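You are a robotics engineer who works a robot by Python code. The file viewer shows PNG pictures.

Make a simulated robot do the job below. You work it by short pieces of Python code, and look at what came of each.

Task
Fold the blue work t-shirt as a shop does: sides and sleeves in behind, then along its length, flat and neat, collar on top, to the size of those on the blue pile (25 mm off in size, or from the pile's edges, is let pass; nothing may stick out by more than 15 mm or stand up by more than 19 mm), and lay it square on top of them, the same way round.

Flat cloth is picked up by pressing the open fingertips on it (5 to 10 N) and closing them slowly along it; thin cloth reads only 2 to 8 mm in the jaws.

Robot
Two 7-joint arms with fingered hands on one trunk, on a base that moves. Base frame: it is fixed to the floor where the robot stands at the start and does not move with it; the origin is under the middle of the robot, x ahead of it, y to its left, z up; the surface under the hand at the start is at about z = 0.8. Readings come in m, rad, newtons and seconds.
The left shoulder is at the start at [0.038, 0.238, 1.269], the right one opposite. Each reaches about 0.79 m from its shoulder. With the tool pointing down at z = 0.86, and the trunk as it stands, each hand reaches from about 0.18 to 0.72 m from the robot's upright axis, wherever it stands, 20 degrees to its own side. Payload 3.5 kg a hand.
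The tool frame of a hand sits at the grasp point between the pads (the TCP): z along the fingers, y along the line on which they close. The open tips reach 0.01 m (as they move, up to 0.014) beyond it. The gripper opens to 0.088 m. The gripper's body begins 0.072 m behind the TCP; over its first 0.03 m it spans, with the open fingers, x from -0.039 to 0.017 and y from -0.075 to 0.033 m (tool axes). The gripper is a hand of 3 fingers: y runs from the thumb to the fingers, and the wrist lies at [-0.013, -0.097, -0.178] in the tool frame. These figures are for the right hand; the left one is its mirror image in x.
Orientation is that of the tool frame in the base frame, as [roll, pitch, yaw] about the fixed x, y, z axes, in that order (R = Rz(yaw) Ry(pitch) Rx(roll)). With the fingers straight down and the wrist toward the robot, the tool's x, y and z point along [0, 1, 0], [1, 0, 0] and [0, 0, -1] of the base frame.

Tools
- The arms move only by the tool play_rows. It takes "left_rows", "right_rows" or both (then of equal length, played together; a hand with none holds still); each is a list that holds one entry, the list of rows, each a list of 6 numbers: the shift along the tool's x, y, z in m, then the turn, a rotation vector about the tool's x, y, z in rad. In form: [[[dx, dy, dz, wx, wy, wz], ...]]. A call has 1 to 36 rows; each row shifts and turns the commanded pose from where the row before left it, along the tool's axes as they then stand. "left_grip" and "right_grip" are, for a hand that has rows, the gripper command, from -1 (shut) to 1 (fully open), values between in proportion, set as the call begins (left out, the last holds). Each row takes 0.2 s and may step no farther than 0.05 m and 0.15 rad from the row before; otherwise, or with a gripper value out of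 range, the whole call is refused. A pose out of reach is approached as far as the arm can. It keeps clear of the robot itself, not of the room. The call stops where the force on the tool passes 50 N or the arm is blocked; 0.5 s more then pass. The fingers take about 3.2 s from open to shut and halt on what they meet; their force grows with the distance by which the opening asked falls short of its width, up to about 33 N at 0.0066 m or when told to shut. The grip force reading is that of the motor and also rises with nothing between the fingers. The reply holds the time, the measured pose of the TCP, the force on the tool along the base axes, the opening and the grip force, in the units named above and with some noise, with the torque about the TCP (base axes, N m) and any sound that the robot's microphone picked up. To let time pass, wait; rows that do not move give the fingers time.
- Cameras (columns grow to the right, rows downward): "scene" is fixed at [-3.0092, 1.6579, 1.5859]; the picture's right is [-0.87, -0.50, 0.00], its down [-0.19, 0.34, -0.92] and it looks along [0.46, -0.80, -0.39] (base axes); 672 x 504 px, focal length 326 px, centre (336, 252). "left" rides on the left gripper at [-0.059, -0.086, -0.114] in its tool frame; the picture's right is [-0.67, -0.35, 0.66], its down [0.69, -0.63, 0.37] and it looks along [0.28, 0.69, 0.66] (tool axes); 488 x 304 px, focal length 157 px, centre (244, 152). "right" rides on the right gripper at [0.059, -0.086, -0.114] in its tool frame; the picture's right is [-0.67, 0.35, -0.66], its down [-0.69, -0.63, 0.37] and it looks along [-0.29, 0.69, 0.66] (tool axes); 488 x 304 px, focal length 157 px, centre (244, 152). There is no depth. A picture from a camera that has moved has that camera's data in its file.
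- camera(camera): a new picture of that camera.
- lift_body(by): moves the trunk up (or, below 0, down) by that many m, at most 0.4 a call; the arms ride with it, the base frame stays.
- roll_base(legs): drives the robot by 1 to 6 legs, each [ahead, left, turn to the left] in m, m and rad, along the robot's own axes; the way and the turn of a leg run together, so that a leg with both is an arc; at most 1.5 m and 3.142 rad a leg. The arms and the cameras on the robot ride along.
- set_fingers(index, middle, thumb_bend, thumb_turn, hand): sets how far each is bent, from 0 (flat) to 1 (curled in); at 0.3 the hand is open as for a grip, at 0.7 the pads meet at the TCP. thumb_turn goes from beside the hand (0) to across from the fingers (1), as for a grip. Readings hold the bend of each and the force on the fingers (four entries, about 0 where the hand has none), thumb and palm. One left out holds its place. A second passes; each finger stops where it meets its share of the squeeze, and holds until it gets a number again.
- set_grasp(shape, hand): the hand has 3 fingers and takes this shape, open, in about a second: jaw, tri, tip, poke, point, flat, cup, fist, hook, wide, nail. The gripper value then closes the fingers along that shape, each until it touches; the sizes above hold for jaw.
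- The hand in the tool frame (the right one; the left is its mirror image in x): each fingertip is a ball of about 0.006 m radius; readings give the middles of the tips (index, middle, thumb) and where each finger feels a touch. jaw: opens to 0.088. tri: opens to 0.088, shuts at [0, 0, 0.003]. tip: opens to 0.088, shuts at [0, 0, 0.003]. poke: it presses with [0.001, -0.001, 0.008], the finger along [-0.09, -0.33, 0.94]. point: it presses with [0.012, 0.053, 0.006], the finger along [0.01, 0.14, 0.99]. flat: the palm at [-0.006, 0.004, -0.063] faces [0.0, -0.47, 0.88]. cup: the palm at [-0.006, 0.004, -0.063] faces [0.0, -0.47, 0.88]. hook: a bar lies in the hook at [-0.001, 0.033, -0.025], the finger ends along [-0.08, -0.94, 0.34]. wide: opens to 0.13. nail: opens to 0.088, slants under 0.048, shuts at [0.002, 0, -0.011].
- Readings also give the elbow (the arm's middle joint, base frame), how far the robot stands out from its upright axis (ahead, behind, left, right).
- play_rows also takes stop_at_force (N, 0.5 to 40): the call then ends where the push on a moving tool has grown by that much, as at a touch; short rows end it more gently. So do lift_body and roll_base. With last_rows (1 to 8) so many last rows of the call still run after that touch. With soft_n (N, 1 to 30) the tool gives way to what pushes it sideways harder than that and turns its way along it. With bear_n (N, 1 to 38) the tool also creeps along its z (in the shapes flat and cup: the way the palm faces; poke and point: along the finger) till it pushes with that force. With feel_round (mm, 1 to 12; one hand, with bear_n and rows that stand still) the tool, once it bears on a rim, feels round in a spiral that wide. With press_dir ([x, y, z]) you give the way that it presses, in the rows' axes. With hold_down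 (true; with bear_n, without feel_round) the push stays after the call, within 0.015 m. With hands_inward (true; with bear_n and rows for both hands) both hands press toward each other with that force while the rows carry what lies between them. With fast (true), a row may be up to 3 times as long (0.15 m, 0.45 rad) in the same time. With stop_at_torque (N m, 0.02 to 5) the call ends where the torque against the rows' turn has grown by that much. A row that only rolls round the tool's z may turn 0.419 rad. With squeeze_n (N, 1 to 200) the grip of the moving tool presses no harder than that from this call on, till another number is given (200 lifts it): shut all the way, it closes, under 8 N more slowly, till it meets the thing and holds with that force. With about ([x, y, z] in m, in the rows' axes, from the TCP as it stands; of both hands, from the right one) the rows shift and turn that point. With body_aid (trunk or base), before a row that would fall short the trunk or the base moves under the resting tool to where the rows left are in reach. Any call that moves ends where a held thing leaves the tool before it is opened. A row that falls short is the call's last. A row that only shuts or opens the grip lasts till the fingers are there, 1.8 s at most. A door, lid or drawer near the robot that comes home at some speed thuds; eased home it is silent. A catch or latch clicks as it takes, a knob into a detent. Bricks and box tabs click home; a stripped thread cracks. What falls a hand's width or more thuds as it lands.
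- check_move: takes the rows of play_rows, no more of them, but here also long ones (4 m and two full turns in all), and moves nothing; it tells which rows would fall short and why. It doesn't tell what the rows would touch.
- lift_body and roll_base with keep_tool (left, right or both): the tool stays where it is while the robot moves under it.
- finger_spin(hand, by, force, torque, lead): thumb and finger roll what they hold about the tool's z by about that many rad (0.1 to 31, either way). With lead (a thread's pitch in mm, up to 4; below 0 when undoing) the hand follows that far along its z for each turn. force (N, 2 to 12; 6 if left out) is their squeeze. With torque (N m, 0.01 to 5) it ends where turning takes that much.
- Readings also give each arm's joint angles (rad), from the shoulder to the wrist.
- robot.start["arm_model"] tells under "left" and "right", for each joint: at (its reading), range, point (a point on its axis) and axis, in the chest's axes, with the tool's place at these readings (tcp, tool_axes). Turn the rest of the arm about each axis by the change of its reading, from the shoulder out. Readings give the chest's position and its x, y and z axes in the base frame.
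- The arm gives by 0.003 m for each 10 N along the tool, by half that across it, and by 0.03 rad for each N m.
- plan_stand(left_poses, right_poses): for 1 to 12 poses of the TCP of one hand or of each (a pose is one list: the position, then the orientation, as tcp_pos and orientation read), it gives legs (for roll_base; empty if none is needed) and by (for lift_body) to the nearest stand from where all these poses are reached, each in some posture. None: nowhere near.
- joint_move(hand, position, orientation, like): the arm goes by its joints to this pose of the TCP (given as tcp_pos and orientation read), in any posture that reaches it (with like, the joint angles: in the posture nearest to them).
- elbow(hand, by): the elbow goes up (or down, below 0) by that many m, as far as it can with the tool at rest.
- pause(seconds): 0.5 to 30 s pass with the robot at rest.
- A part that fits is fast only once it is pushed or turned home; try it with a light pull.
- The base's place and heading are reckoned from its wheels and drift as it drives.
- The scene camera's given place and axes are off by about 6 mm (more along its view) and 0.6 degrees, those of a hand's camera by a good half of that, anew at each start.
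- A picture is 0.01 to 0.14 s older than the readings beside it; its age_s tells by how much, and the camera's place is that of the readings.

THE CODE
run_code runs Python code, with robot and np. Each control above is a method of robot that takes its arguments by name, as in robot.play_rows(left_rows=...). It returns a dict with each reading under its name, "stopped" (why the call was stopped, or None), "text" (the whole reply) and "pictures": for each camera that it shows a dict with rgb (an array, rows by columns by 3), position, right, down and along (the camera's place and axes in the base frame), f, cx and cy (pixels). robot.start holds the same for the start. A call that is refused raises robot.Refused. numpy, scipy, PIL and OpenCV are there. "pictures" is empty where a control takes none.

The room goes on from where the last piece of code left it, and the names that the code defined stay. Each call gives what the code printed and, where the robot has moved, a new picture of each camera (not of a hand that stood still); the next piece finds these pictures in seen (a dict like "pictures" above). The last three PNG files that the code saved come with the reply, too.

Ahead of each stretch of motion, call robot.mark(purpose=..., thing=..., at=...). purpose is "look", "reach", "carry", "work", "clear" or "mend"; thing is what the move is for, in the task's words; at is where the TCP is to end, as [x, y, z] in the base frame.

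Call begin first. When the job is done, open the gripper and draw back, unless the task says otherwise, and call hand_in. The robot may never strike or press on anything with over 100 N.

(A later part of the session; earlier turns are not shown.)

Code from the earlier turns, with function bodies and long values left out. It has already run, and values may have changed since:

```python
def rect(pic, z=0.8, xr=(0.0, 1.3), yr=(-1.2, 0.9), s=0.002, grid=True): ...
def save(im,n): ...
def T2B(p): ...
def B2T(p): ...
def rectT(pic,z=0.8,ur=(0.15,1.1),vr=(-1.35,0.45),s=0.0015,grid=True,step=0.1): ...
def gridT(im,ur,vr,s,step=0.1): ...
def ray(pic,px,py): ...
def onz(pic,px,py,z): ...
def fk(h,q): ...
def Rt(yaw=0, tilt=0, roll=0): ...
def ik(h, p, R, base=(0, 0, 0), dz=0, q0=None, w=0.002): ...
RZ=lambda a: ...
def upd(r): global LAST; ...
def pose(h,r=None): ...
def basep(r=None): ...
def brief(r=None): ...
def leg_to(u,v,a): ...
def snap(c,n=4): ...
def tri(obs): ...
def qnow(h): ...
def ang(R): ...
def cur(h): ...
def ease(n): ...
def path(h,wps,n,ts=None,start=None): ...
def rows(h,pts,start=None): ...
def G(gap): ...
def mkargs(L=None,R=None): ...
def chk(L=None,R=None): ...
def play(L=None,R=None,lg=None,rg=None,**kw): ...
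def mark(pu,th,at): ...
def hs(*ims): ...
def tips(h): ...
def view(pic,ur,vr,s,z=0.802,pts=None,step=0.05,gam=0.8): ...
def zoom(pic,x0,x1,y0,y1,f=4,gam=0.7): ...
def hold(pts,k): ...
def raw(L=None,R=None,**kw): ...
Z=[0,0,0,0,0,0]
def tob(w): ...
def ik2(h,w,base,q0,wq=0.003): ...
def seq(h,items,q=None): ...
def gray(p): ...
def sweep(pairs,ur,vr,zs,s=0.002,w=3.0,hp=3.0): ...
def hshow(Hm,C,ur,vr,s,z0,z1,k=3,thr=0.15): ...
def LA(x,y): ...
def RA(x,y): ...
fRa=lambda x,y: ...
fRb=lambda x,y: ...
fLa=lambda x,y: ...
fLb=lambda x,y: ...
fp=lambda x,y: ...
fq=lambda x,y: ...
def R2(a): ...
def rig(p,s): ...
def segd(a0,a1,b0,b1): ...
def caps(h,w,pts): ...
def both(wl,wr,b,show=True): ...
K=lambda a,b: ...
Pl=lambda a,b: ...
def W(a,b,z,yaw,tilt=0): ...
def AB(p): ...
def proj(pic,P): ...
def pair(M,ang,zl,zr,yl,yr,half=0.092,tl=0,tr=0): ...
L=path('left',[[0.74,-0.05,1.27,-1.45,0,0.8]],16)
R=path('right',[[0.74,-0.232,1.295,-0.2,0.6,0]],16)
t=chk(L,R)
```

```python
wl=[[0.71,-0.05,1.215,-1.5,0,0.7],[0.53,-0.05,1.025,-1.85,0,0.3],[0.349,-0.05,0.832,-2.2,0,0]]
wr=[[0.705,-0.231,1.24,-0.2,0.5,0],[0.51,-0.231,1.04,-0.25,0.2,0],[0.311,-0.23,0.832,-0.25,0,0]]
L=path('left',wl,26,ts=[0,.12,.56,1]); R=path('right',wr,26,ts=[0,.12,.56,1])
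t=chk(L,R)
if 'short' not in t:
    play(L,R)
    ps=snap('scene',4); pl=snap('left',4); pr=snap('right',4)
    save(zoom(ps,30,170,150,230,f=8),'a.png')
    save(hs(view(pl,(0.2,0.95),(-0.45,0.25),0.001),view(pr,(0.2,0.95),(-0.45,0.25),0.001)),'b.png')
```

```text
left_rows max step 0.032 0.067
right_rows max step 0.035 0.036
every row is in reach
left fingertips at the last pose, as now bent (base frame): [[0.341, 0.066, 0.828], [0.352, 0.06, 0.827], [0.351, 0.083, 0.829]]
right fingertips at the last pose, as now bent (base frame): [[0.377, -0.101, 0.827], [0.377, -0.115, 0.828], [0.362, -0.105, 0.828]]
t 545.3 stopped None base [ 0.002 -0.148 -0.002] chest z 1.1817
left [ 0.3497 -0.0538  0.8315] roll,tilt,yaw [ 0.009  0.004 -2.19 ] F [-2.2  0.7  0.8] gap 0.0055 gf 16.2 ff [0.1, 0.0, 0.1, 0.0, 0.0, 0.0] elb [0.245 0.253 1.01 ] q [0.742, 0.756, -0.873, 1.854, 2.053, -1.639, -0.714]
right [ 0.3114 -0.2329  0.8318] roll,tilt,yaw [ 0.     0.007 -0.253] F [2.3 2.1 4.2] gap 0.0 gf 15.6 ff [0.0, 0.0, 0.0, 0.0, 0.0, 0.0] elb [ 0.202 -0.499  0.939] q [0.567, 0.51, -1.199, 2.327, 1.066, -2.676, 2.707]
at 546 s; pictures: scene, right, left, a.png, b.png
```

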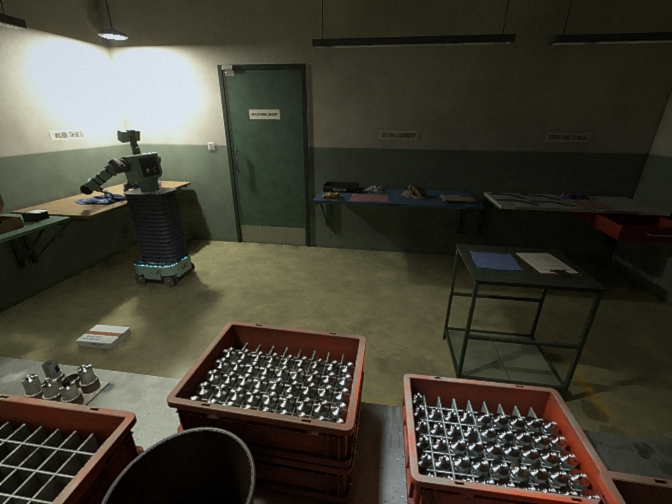

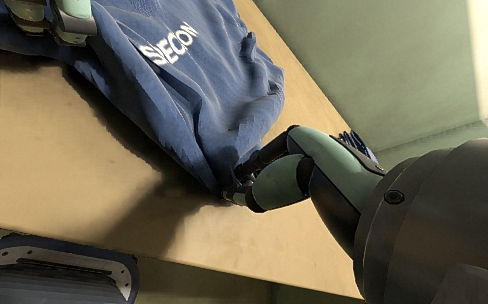

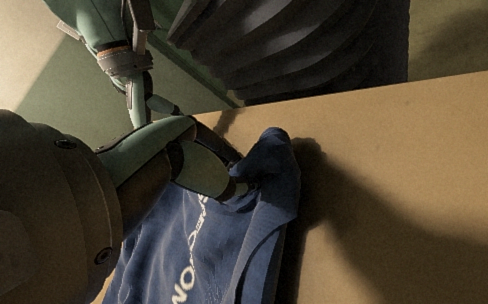

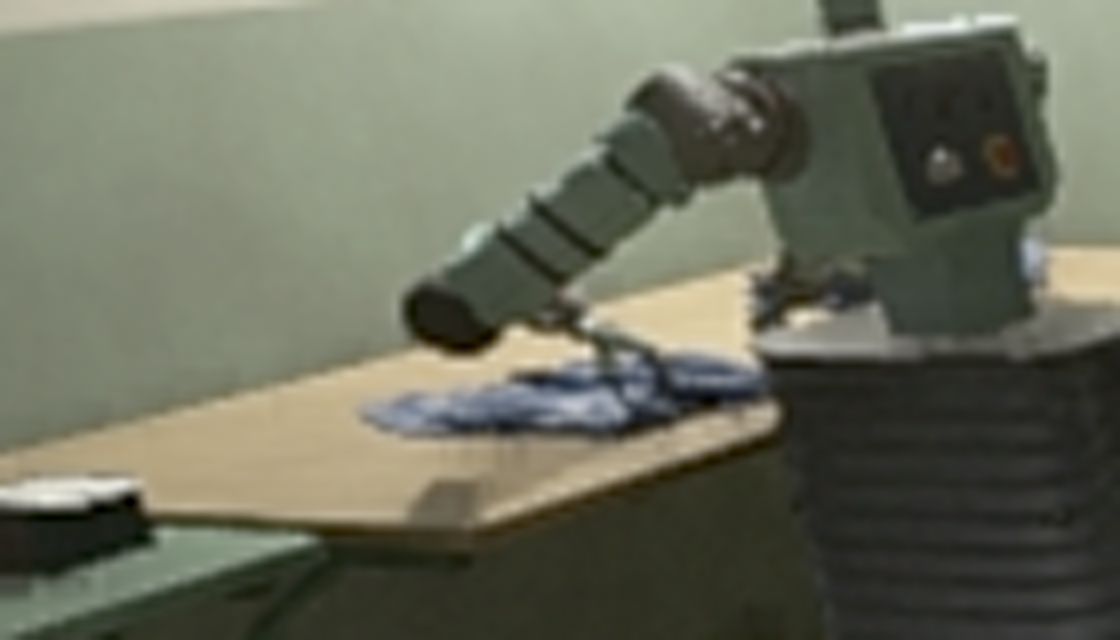

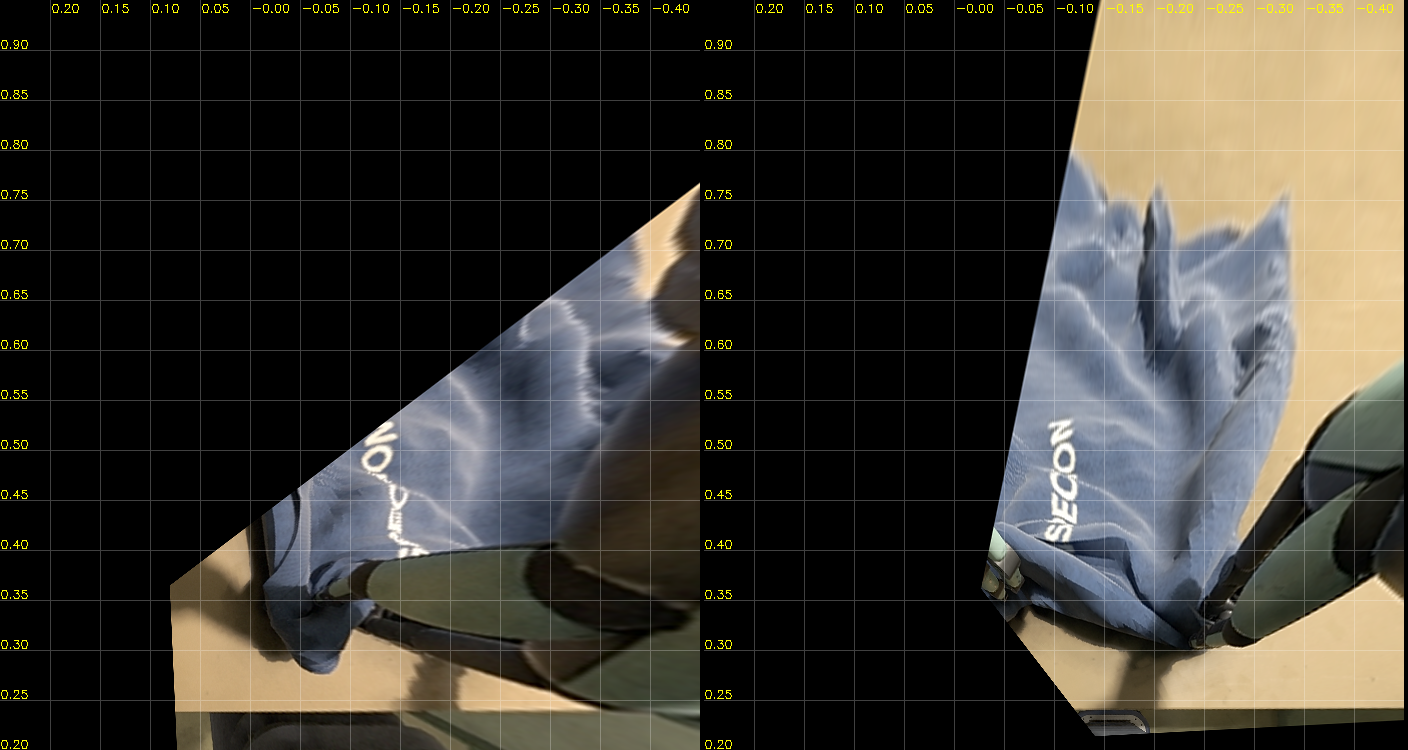

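```python
mark('clear','blue work t-shirt',[0.36,0.05,1.02])
raw([Z]*5,[Z]*5,left_grip=G(0.045),right_grip=G(0.045))
L=path('left',[[0.349,-0.045,0.88,-2.1],[0.38,0.10,1.04,-1.0,-0.15]],14); R=path('right',[[0.311,-0.235,0.88,-0.2],[0.38,-0.33,1.04,0.6,-0.15]],14)
t=chk(L,R)
if 'short' not in t:
    play(L,R)
    pl=snap('left',6); pr=snap('right',6)
    save(hs(view(pl,(0.2,0.9),(-0.45,0.2),0.0007,z=0.81),view(pr,(0.2,0.9),(-0.45,0.2),0.0007,z=0.81)),'b.png')
    save(hs(zoom(pl,0,488,0,304,f=2),zoom(pr,0,488,0,304,f=2)),'a.png')
```

```text
t 548.2 stopped None base [ 0.002 -0.148 -0.002] chest z 1.1817
left [ 0.3497 -0.0536  0.8314] roll,tilt,yaw [ 0.009  0.004 -2.189] F [-1.5  2.6  0. ] gap 0.0447 gf 0.1 ff [0.0, 0.1, 0.1, 0.0, 0.1, 0.1] elb [0.245 0.253 1.01 ] q [0.742, 0.756, -0.873, 1.854, 2.053, -1.639, -0.714]
right [ 0.312  -0.2321  0.8311] roll,tilt,yaw [-0.004  0.004 -0.251] F [ 1.3 -0.   2.7] gap 0.0447 gf 0.0 ff [0.0, 0.1, 0.1, 0.1, 0.1, 0.1] elb [ 0.203 -0.498  0.939] q [0.571, 0.508, -1.199, 2.321, 1.07, -2.672, 2.705]
left_rows max step 0.026 0.132
right_rows max step 0.024 0.101
right hand would fall short: row 6, 7, 8, 9, 10, 11, 12, 13, 14 (row 6: joint 4 at its end (1 is at the shoulder); short by 0.019 m and 0.052 rad; another posture of the arm reaches the last pose; with body_aid the robot looks for a place from which the rows are in reach)
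left fingertips at the last pose, as now bent (base frame): [[0.34, 0.207, 1.033], [0.349, 0.219, 1.033], [0.298, 0.245, 1.042]]
right fingertips at the last pose, as now bent (base frame): [[0.485, -0.149, 1.032], [0.497, -0.158, 1.033], [0.456, -0.198, 1.042]]
at 548 s; pictures: scene, right, left
```

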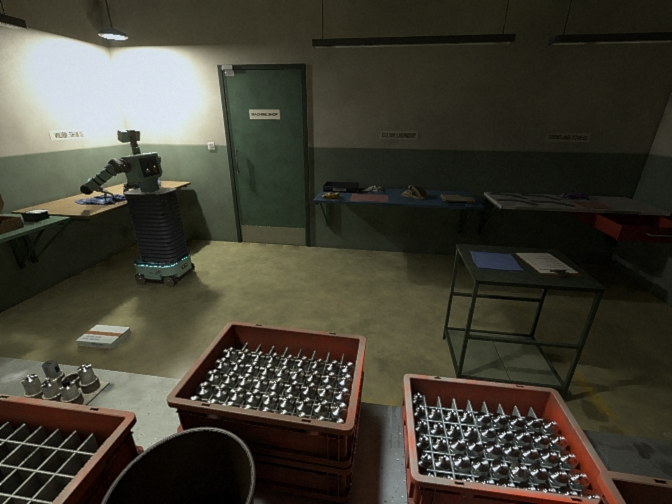

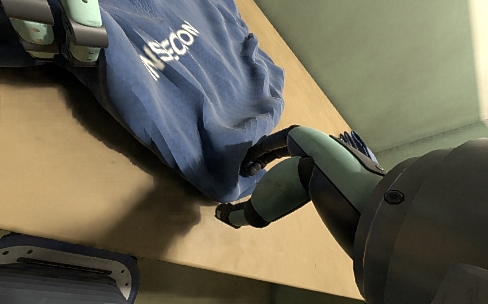

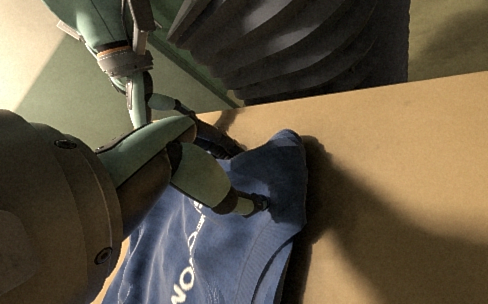

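```python
L=path('left',[[0.355,-0.045,0.88,-2.1],[0.45,0.08,1.04,-1.2,-0.15]],14); R=path('right',[[0.33,-0.235,0.875,-0.15],[0.47,-0.33,1.04,0.9,-0.15]],14)
t=chk(L,R)
if 'short' not in t:
    play(L,R)
    pl=snap('left',6); pr=snap('right',6)
    save(hs(view(pl,(0.2,0.9),(-0.45,0.2),0.0007,z=0.81),view(pr,(0.2,0.9),(-0.45,0.2),0.0007,z=0.81)),'b.png')
    save(hs(zoom(pl,0,488,0,304,f=2),zoom(pr,0,488,0,304,f=2)),'a.png')
```

```text
left_rows max step 0.026 0.106
right_rows max step 0.028 0.122
every row is in reach
left fingertips at the last pose, as now bent (base frame): [[0.408, 0.21, 1.033], [0.42, 0.219, 1.033], [0.374, 0.255, 1.042]]
right fingertips at the last pose, as now bent (base frame): [[0.561, -0.114, 1.031], [0.575, -0.12, 1.032], [0.548, -0.17, 1.042]]
t 551.5 stopped None base [ 0.002 -0.148 -0.002] chest z 1.1813
left [0.4509 0.079  1.04  ] roll,tilt,yaw [ 0.    -0.152 -1.206] F [-2.5  1.  -2.1] gap 0.0447 gf 0.0 ff [0.1, 0.0, 0.0, 0.1, 0.0, 0.1] elb [0.229 0.339 1.176] q [1.051, 1.306, -0.691, 1.944, 2.217, -1.553, 0.096]
right [ 0.4708 -0.3297  1.0396] roll,tilt,yaw [ 0.007 -0.147  0.904] F [0.2 1.2 3. ] gap 0.0447 gf 0.1 ff [0.0, 0.1, 0.0, 0.0, 0.0, 0.1] elb [ 0.277 -0.562  1.061] q [0.897, 0.791, -0.283, 1.953, 2.002, -2.166, 0.787]
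at 551 s; pictures: scene, right, left, b.png, a.png
```

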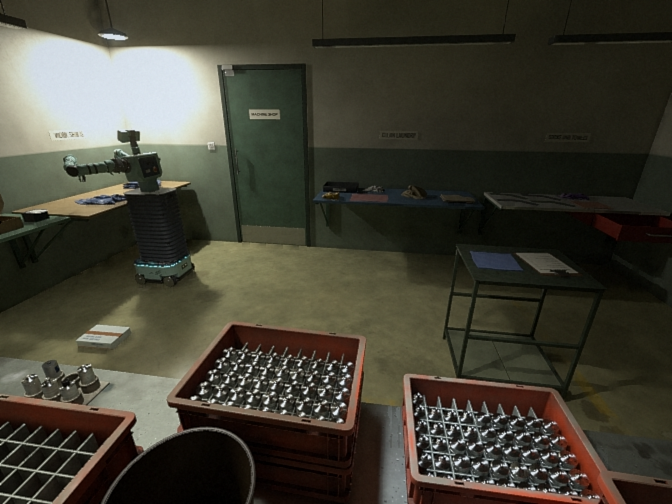

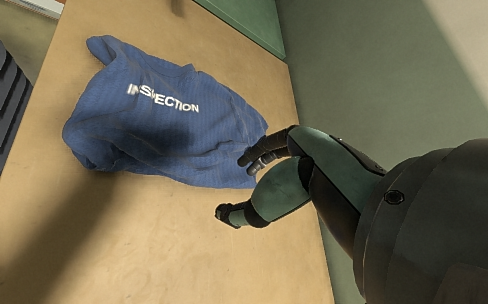

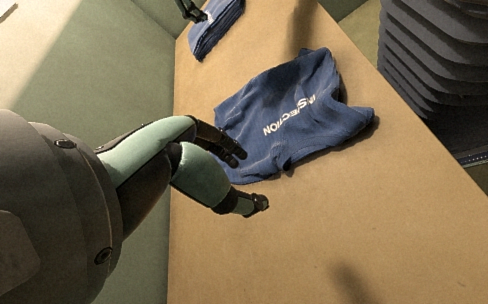

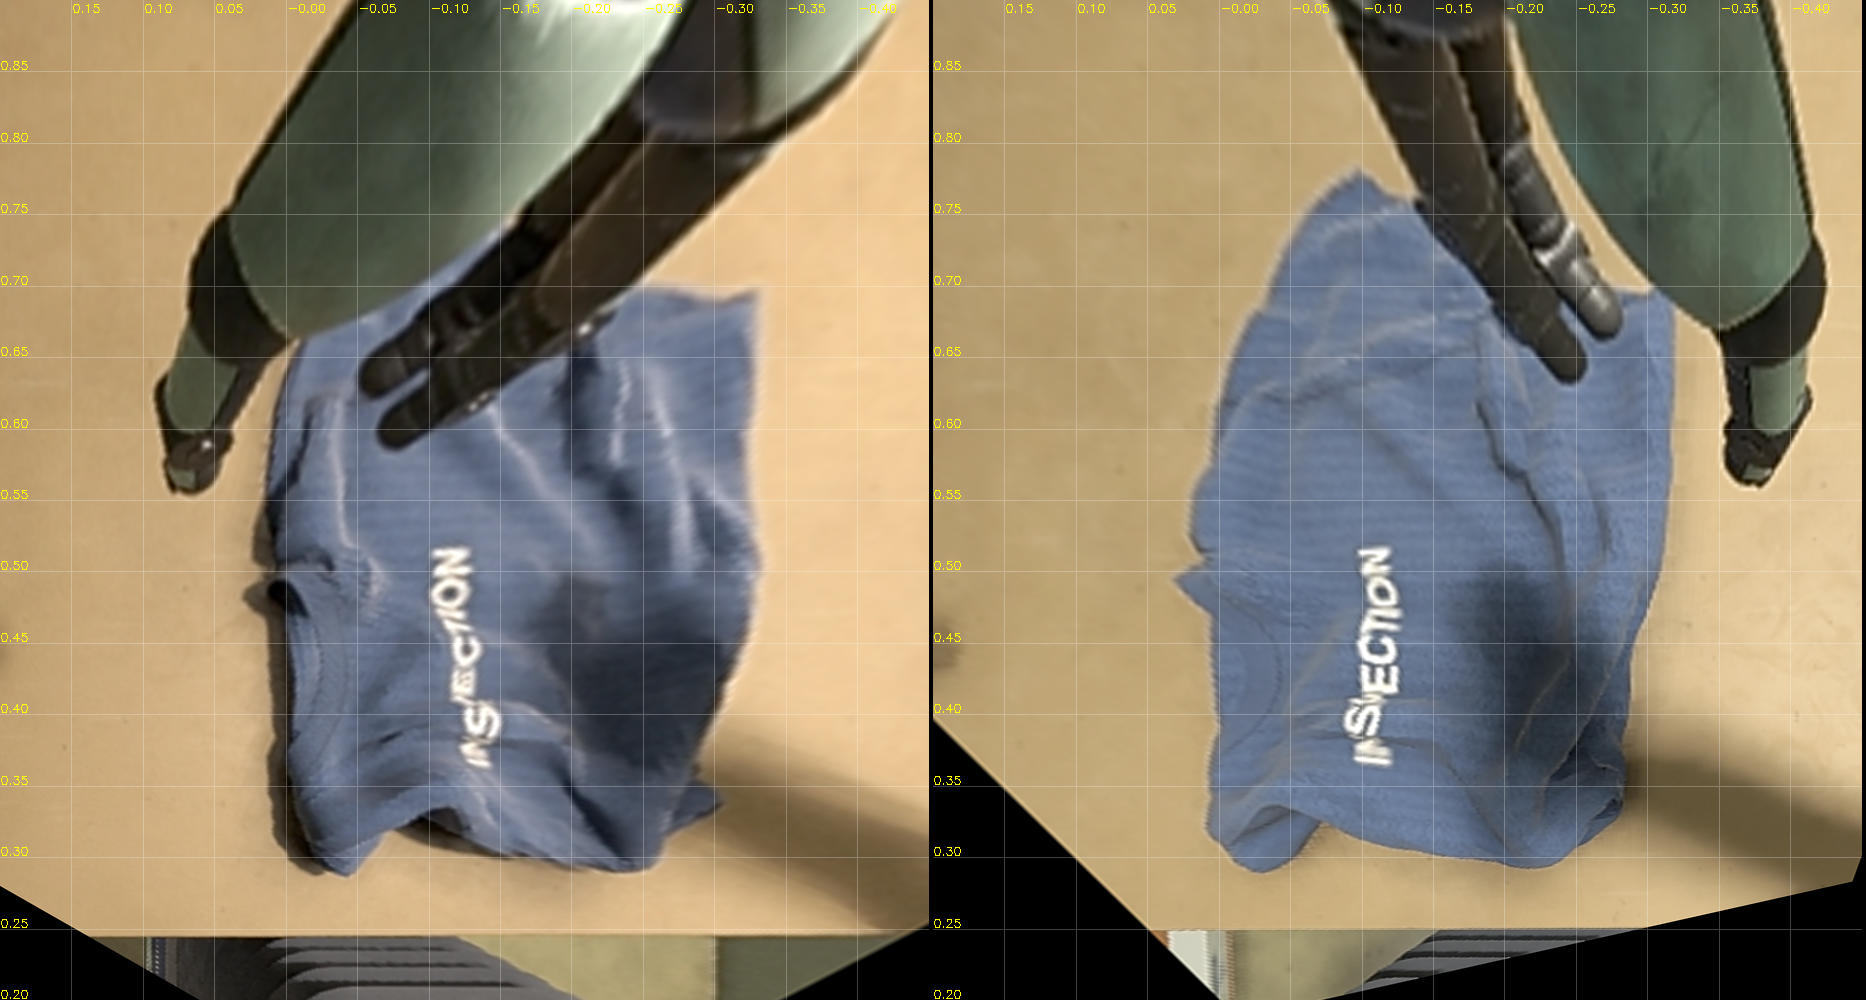

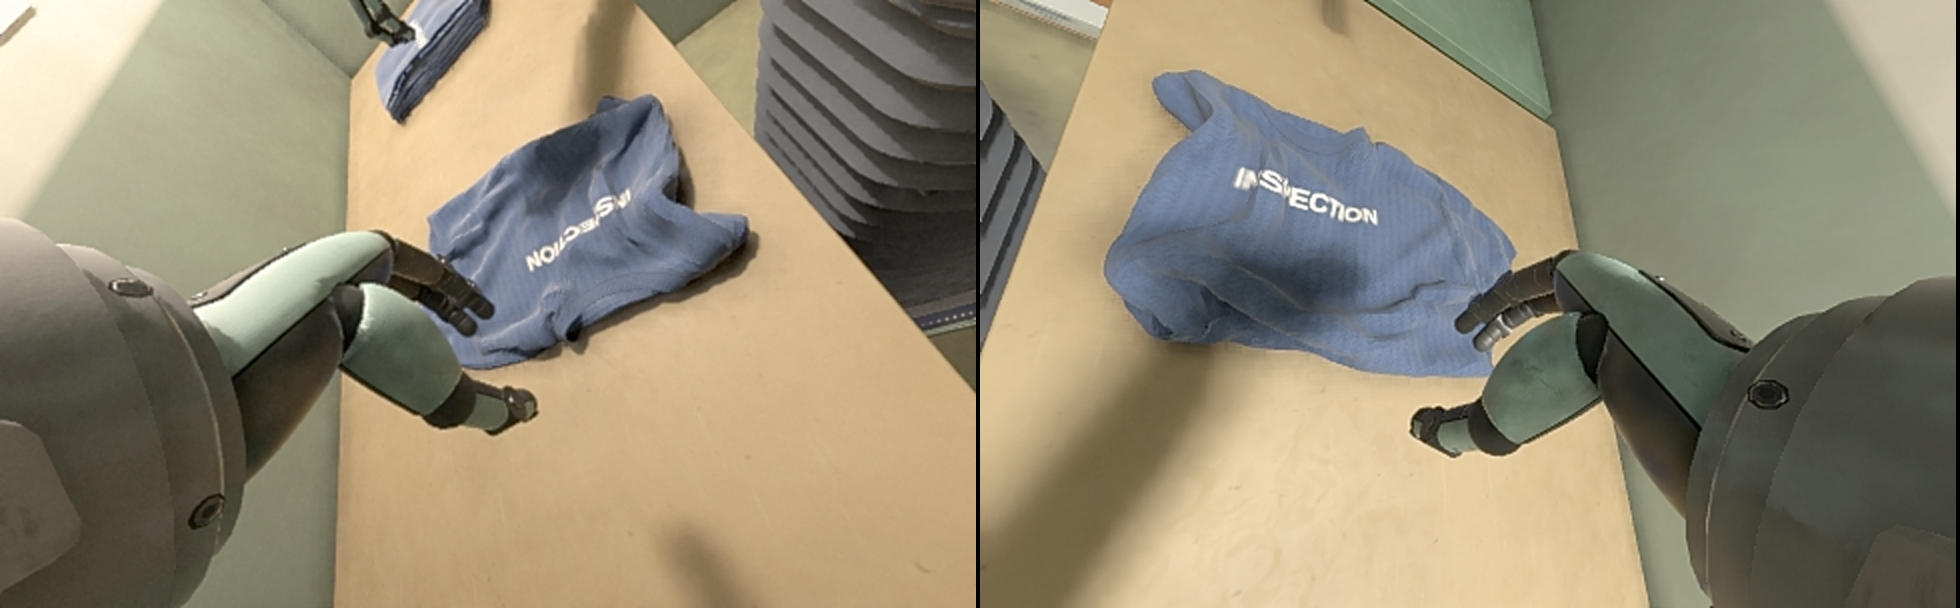

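```python
names=[k for k,v in list(globals().items()) if isinstance(v,dict) and 'rgb' in v]
for k in names:
    p=globals()[k]; print(k,np.round(B2T(np.array(p['position'])),2),end='; ')
print()
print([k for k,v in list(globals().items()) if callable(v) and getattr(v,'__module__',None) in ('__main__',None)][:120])
```

```text
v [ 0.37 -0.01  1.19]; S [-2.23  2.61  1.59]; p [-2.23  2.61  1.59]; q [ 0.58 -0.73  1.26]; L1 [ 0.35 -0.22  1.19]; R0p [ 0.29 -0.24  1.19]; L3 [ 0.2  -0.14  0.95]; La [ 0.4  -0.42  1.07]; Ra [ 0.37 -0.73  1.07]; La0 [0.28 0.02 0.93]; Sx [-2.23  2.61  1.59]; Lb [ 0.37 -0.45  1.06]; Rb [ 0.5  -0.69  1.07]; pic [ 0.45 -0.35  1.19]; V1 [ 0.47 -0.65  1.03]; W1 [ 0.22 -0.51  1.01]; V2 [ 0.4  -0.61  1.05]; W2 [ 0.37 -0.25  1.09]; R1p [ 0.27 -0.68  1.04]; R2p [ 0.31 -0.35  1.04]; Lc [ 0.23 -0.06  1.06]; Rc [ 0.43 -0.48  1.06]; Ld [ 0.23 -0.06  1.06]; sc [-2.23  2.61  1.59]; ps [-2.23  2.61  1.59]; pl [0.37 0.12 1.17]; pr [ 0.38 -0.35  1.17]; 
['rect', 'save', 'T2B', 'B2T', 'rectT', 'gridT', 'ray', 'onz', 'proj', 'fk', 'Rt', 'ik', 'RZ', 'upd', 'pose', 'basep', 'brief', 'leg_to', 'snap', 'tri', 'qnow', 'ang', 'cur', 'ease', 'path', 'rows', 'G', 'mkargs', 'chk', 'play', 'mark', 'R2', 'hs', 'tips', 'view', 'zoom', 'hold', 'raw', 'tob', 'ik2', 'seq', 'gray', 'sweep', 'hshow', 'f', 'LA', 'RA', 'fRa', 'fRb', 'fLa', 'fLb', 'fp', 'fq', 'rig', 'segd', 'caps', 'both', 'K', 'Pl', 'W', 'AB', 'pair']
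at 551 s; pictures: none, as the robot has not moved
```

```python
import glob,os
print(sorted(glob.glob('*.png'))[:200])
ims=[]
for k in ('L1','R0p','La','Ra'):
    ims.append(view(globals()[k],(0.15,1.0),(-0.85,0.25),0.0012))
save(np.vstack([hs(*ims[:2]),hs(*ims[2:])]),'a.png')
```

```text
['a.png', 'b.png', 'c.png', 'd.png', 'h.png', 'l.png', 'p.png', 'r.png', 's.png']
at 551 s; pictures: a.png
```

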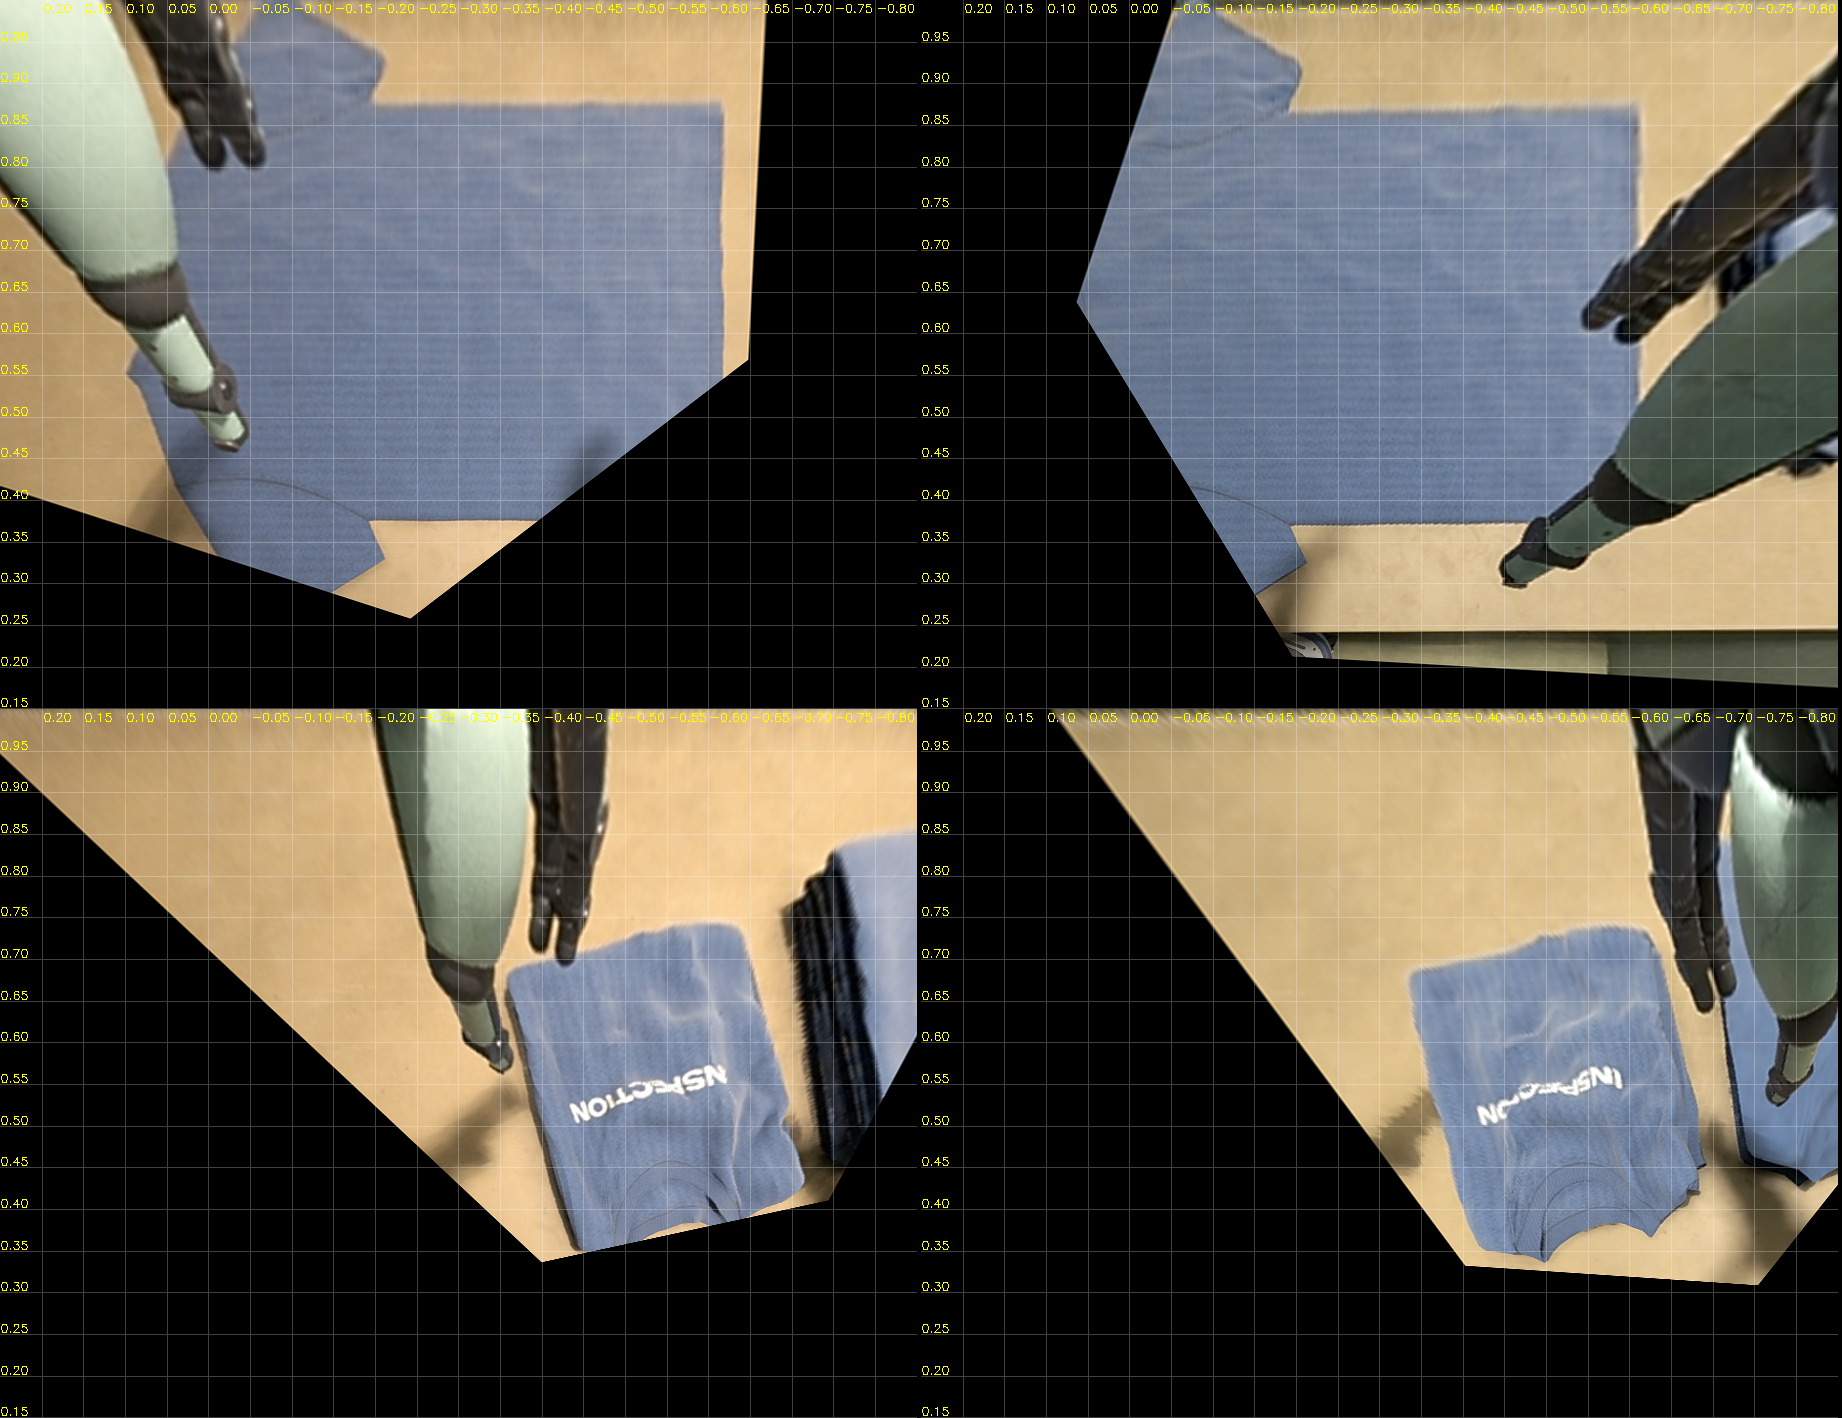

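```python
pl=snap('left',10); pr=snap('right',10)
save(zoom(pl,205,385,40,195,f=9,gam=0.6),'a.png')
save(zoom(pr,55,280,25,195,f=7,gam=0.9),'b.png')
```

```text
at 551 s; pictures: a.png, b.png
```

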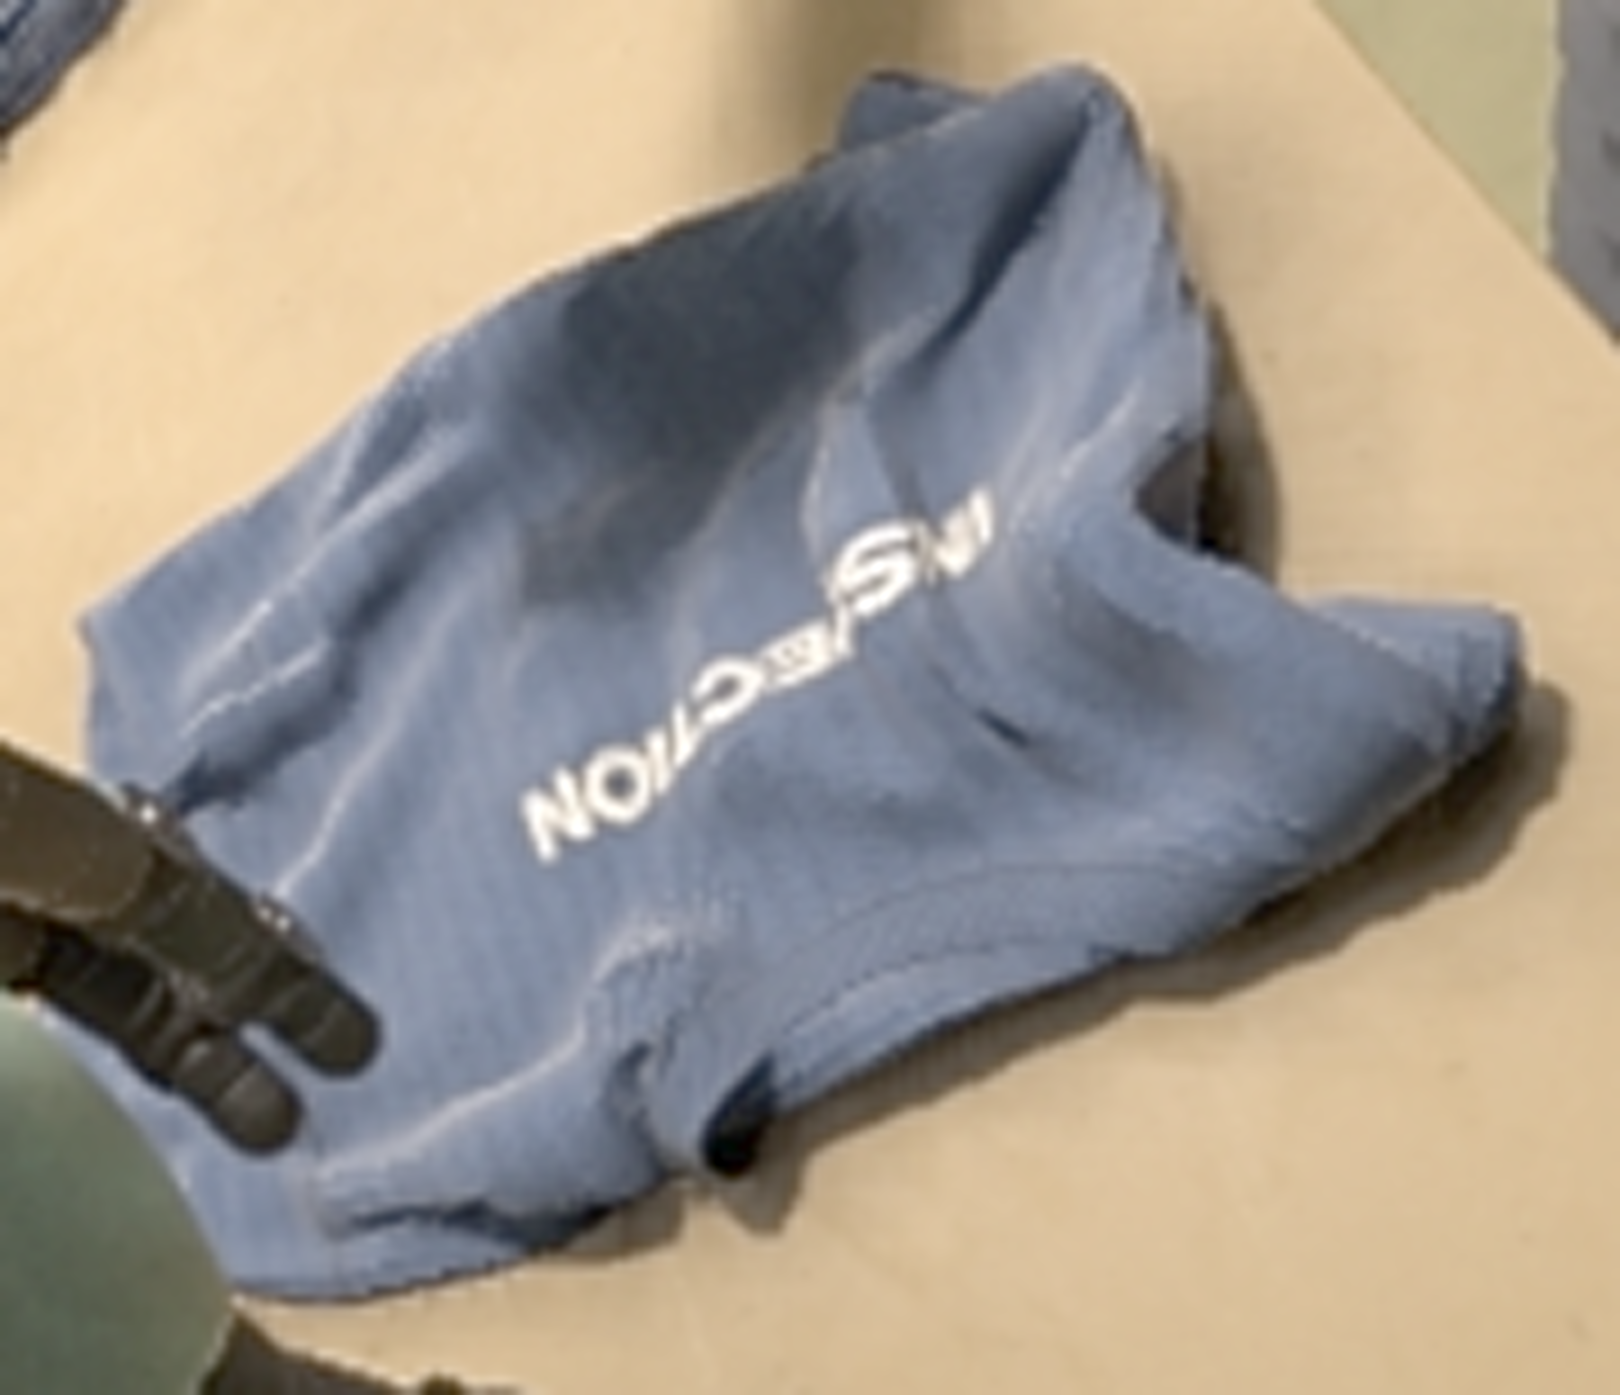

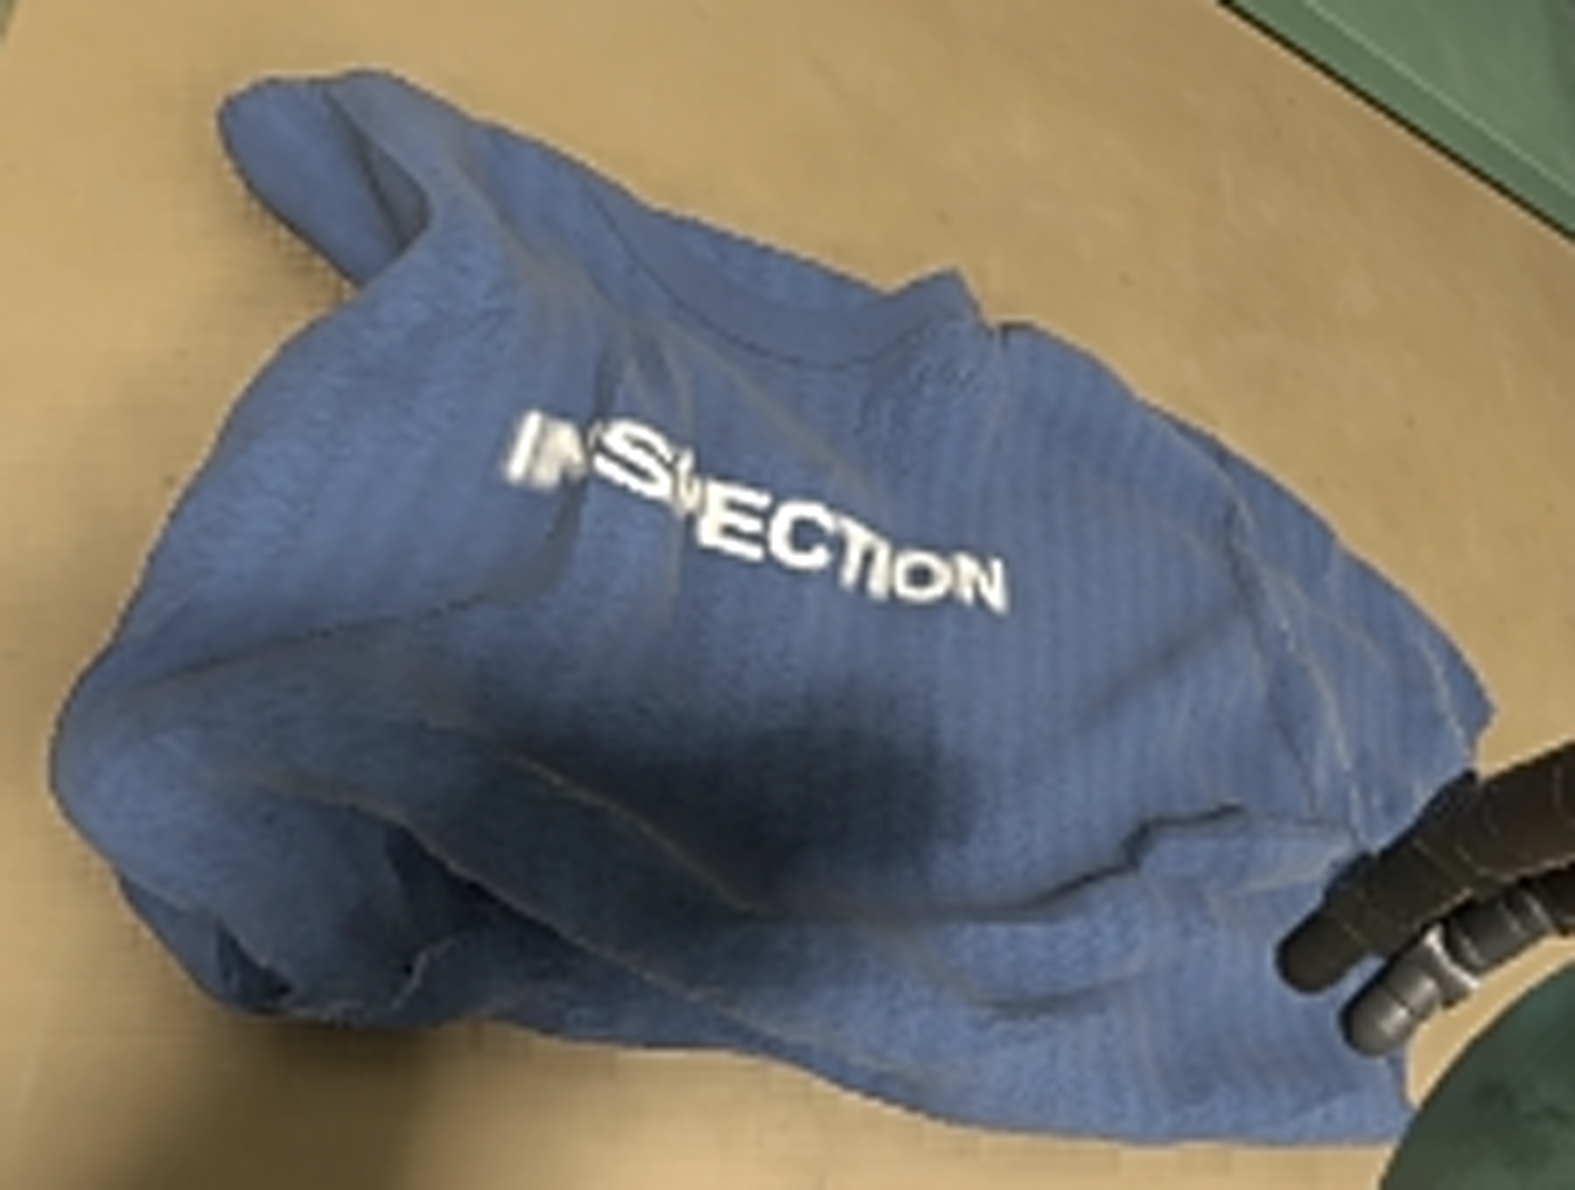

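```python
def lz(x,y): return (pl,205+x/9-0.5+0.5/9,40+y/9-0.5+0.5/9)
def rz(x,y): return (pr,55+x/7-0.5+0.5/7,25+y/7-0.5+0.5/7)
for n,a,b in (('tip',(735,1172),(955,272)),('notch',(665,1180),(990,325)),('band',(775,1060),(890,292)),('N',(540,830),(995,590)),('I',(985,510),(520,450)),('corner',(1510,620),(225,115))):
    print(n,tri([lz(*a),rz(*b)]).round(3))
Hm,C=sweep([(pl,pr)],(0.25,0.8),(-0.36,0.08),np.arange(0.80,0.88,0.002))[:2]
save(hshow(Hm,C,(0.25,0.8),(-0.36,0.08),0.002,0.8,0.87,k=4),'h.png')
```

```text
tip [0.486 0.014 0.825]
notch [0.506 0.007 0.815]
band [ 0.464 -0.009  0.826]
N [ 0.511 -0.113  0.814]
I [ 0.367 -0.123  0.831]
corner [ 0.292 -0.038  0.821]
at 551 s; pictures: h.png
```

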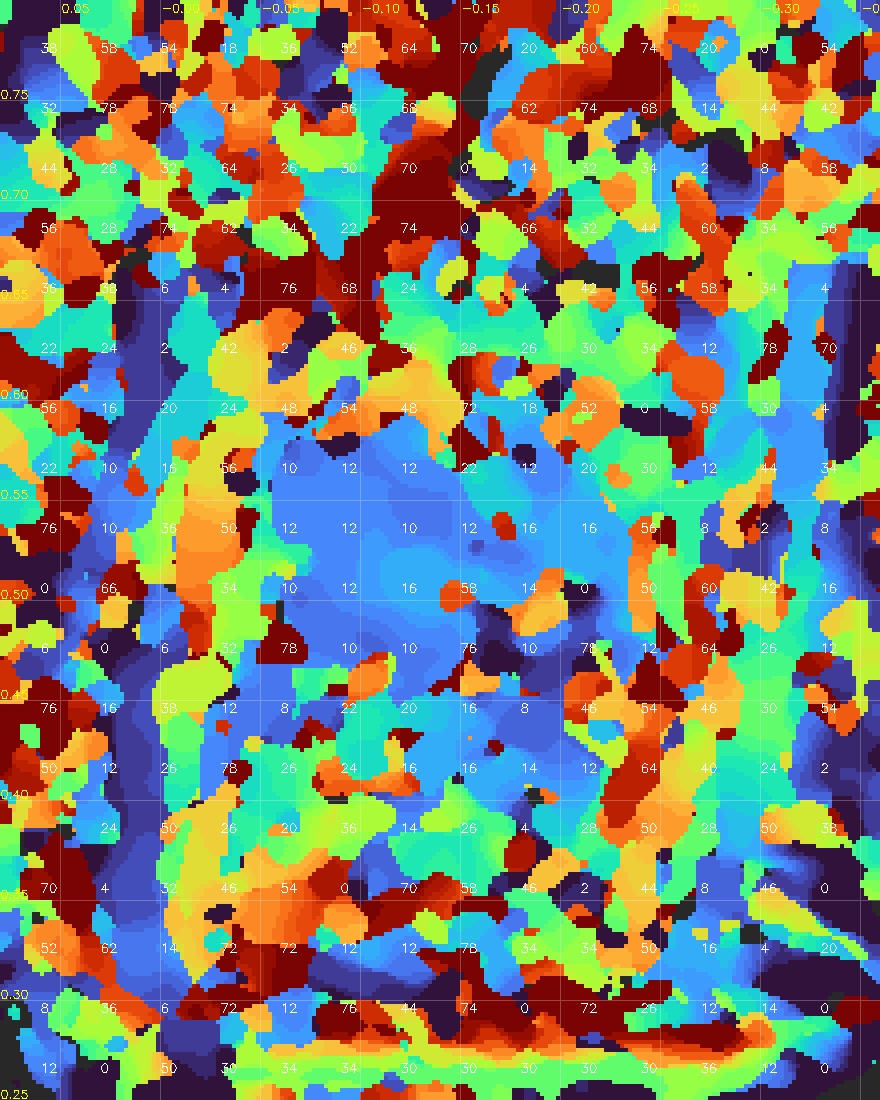

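```python
wl=[0.46,0.20,0.98,-1.45,0.0]; wr=[0.488,0.003,0.865,0.15,0]
both(wl+[0],wr+[0],(0.002,-0.148,0))
L=path('left',[wl],14); R=path('right',[[0.48,-0.06,0.93,0.25,0],wr],14)
t=chk(L,R)
if 'short' not in t:
    mark('mend','blue work t-shirt',[0.488,0.003,0.821])
    play(L,R)
    pl2=snap('left',6); pr2=snap('right',6)
    save(hs(zoom(pl2,200,400,40,200,f=5),zoom(pr2,100,300,120,280,f=5)),'a.png')
    save(hs(view(pl2,(0.28,0.72),(-0.2,0.12),0.0005,z=0.82,pts=tips('right')),view(pr2,(0.28,0.72),(-0.2,0.12),0.0005,z=0.82,pts=tips('right'))),'b.png')
```

```text
[ 0.46  0.2   0.98 -1.45  0.    0.  ] [0.49 0.   0.86 0.15 0.   0.  ] (0.002, -0.148, 0) err 0 0 clear 106 elbow q 1.57 1.24
left_rows max step 0.013 0.028
right_rows max step 0.037 0.083
every row is in reach
left fingertips at the last pose, as now bent (base frame): [[0.367, 0.323, 0.977], [0.381, 0.329, 0.977], [0.345, 0.375, 0.978]]
right fingertips at the last pose, as now bent (base frame): [[0.479, 0.193, 0.86], [0.485, 0.179, 0.861], [0.431, 0.16, 0.862]]
t 555.2 stopped None base [ 0.002 -0.148 -0.002] chest z 1.1814
left [0.46   0.2009 0.9793] roll,tilt,yaw [ 0.     0.002 -1.448] F [-0.8  0.3 -0.8] gap 0.0447 gf 0.0 ff [0.0, 0.1, 0.0, 0.0, 0.0, 0.1] elb [0.178 0.363 1.144] q [0.702, 1.358, -0.501, 1.6, 2.508, -1.625, -0.672]
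right [0.4884 0.0026 0.8639] roll,tilt,yaw [-0.007  0.002  0.15 ] F [0.2 1.5 2.6] gap 0.0447 gf 0.1 ff [0.0, 0.1, 0.0, 0.1, 0.0, 0.0] elb [ 0.311 -0.301  1.036] q [1.175, -0.026, -1.094, 1.257, 0.855, -1.728, 1.761]
at 555 s; pictures: scene, right, left, b.png
```

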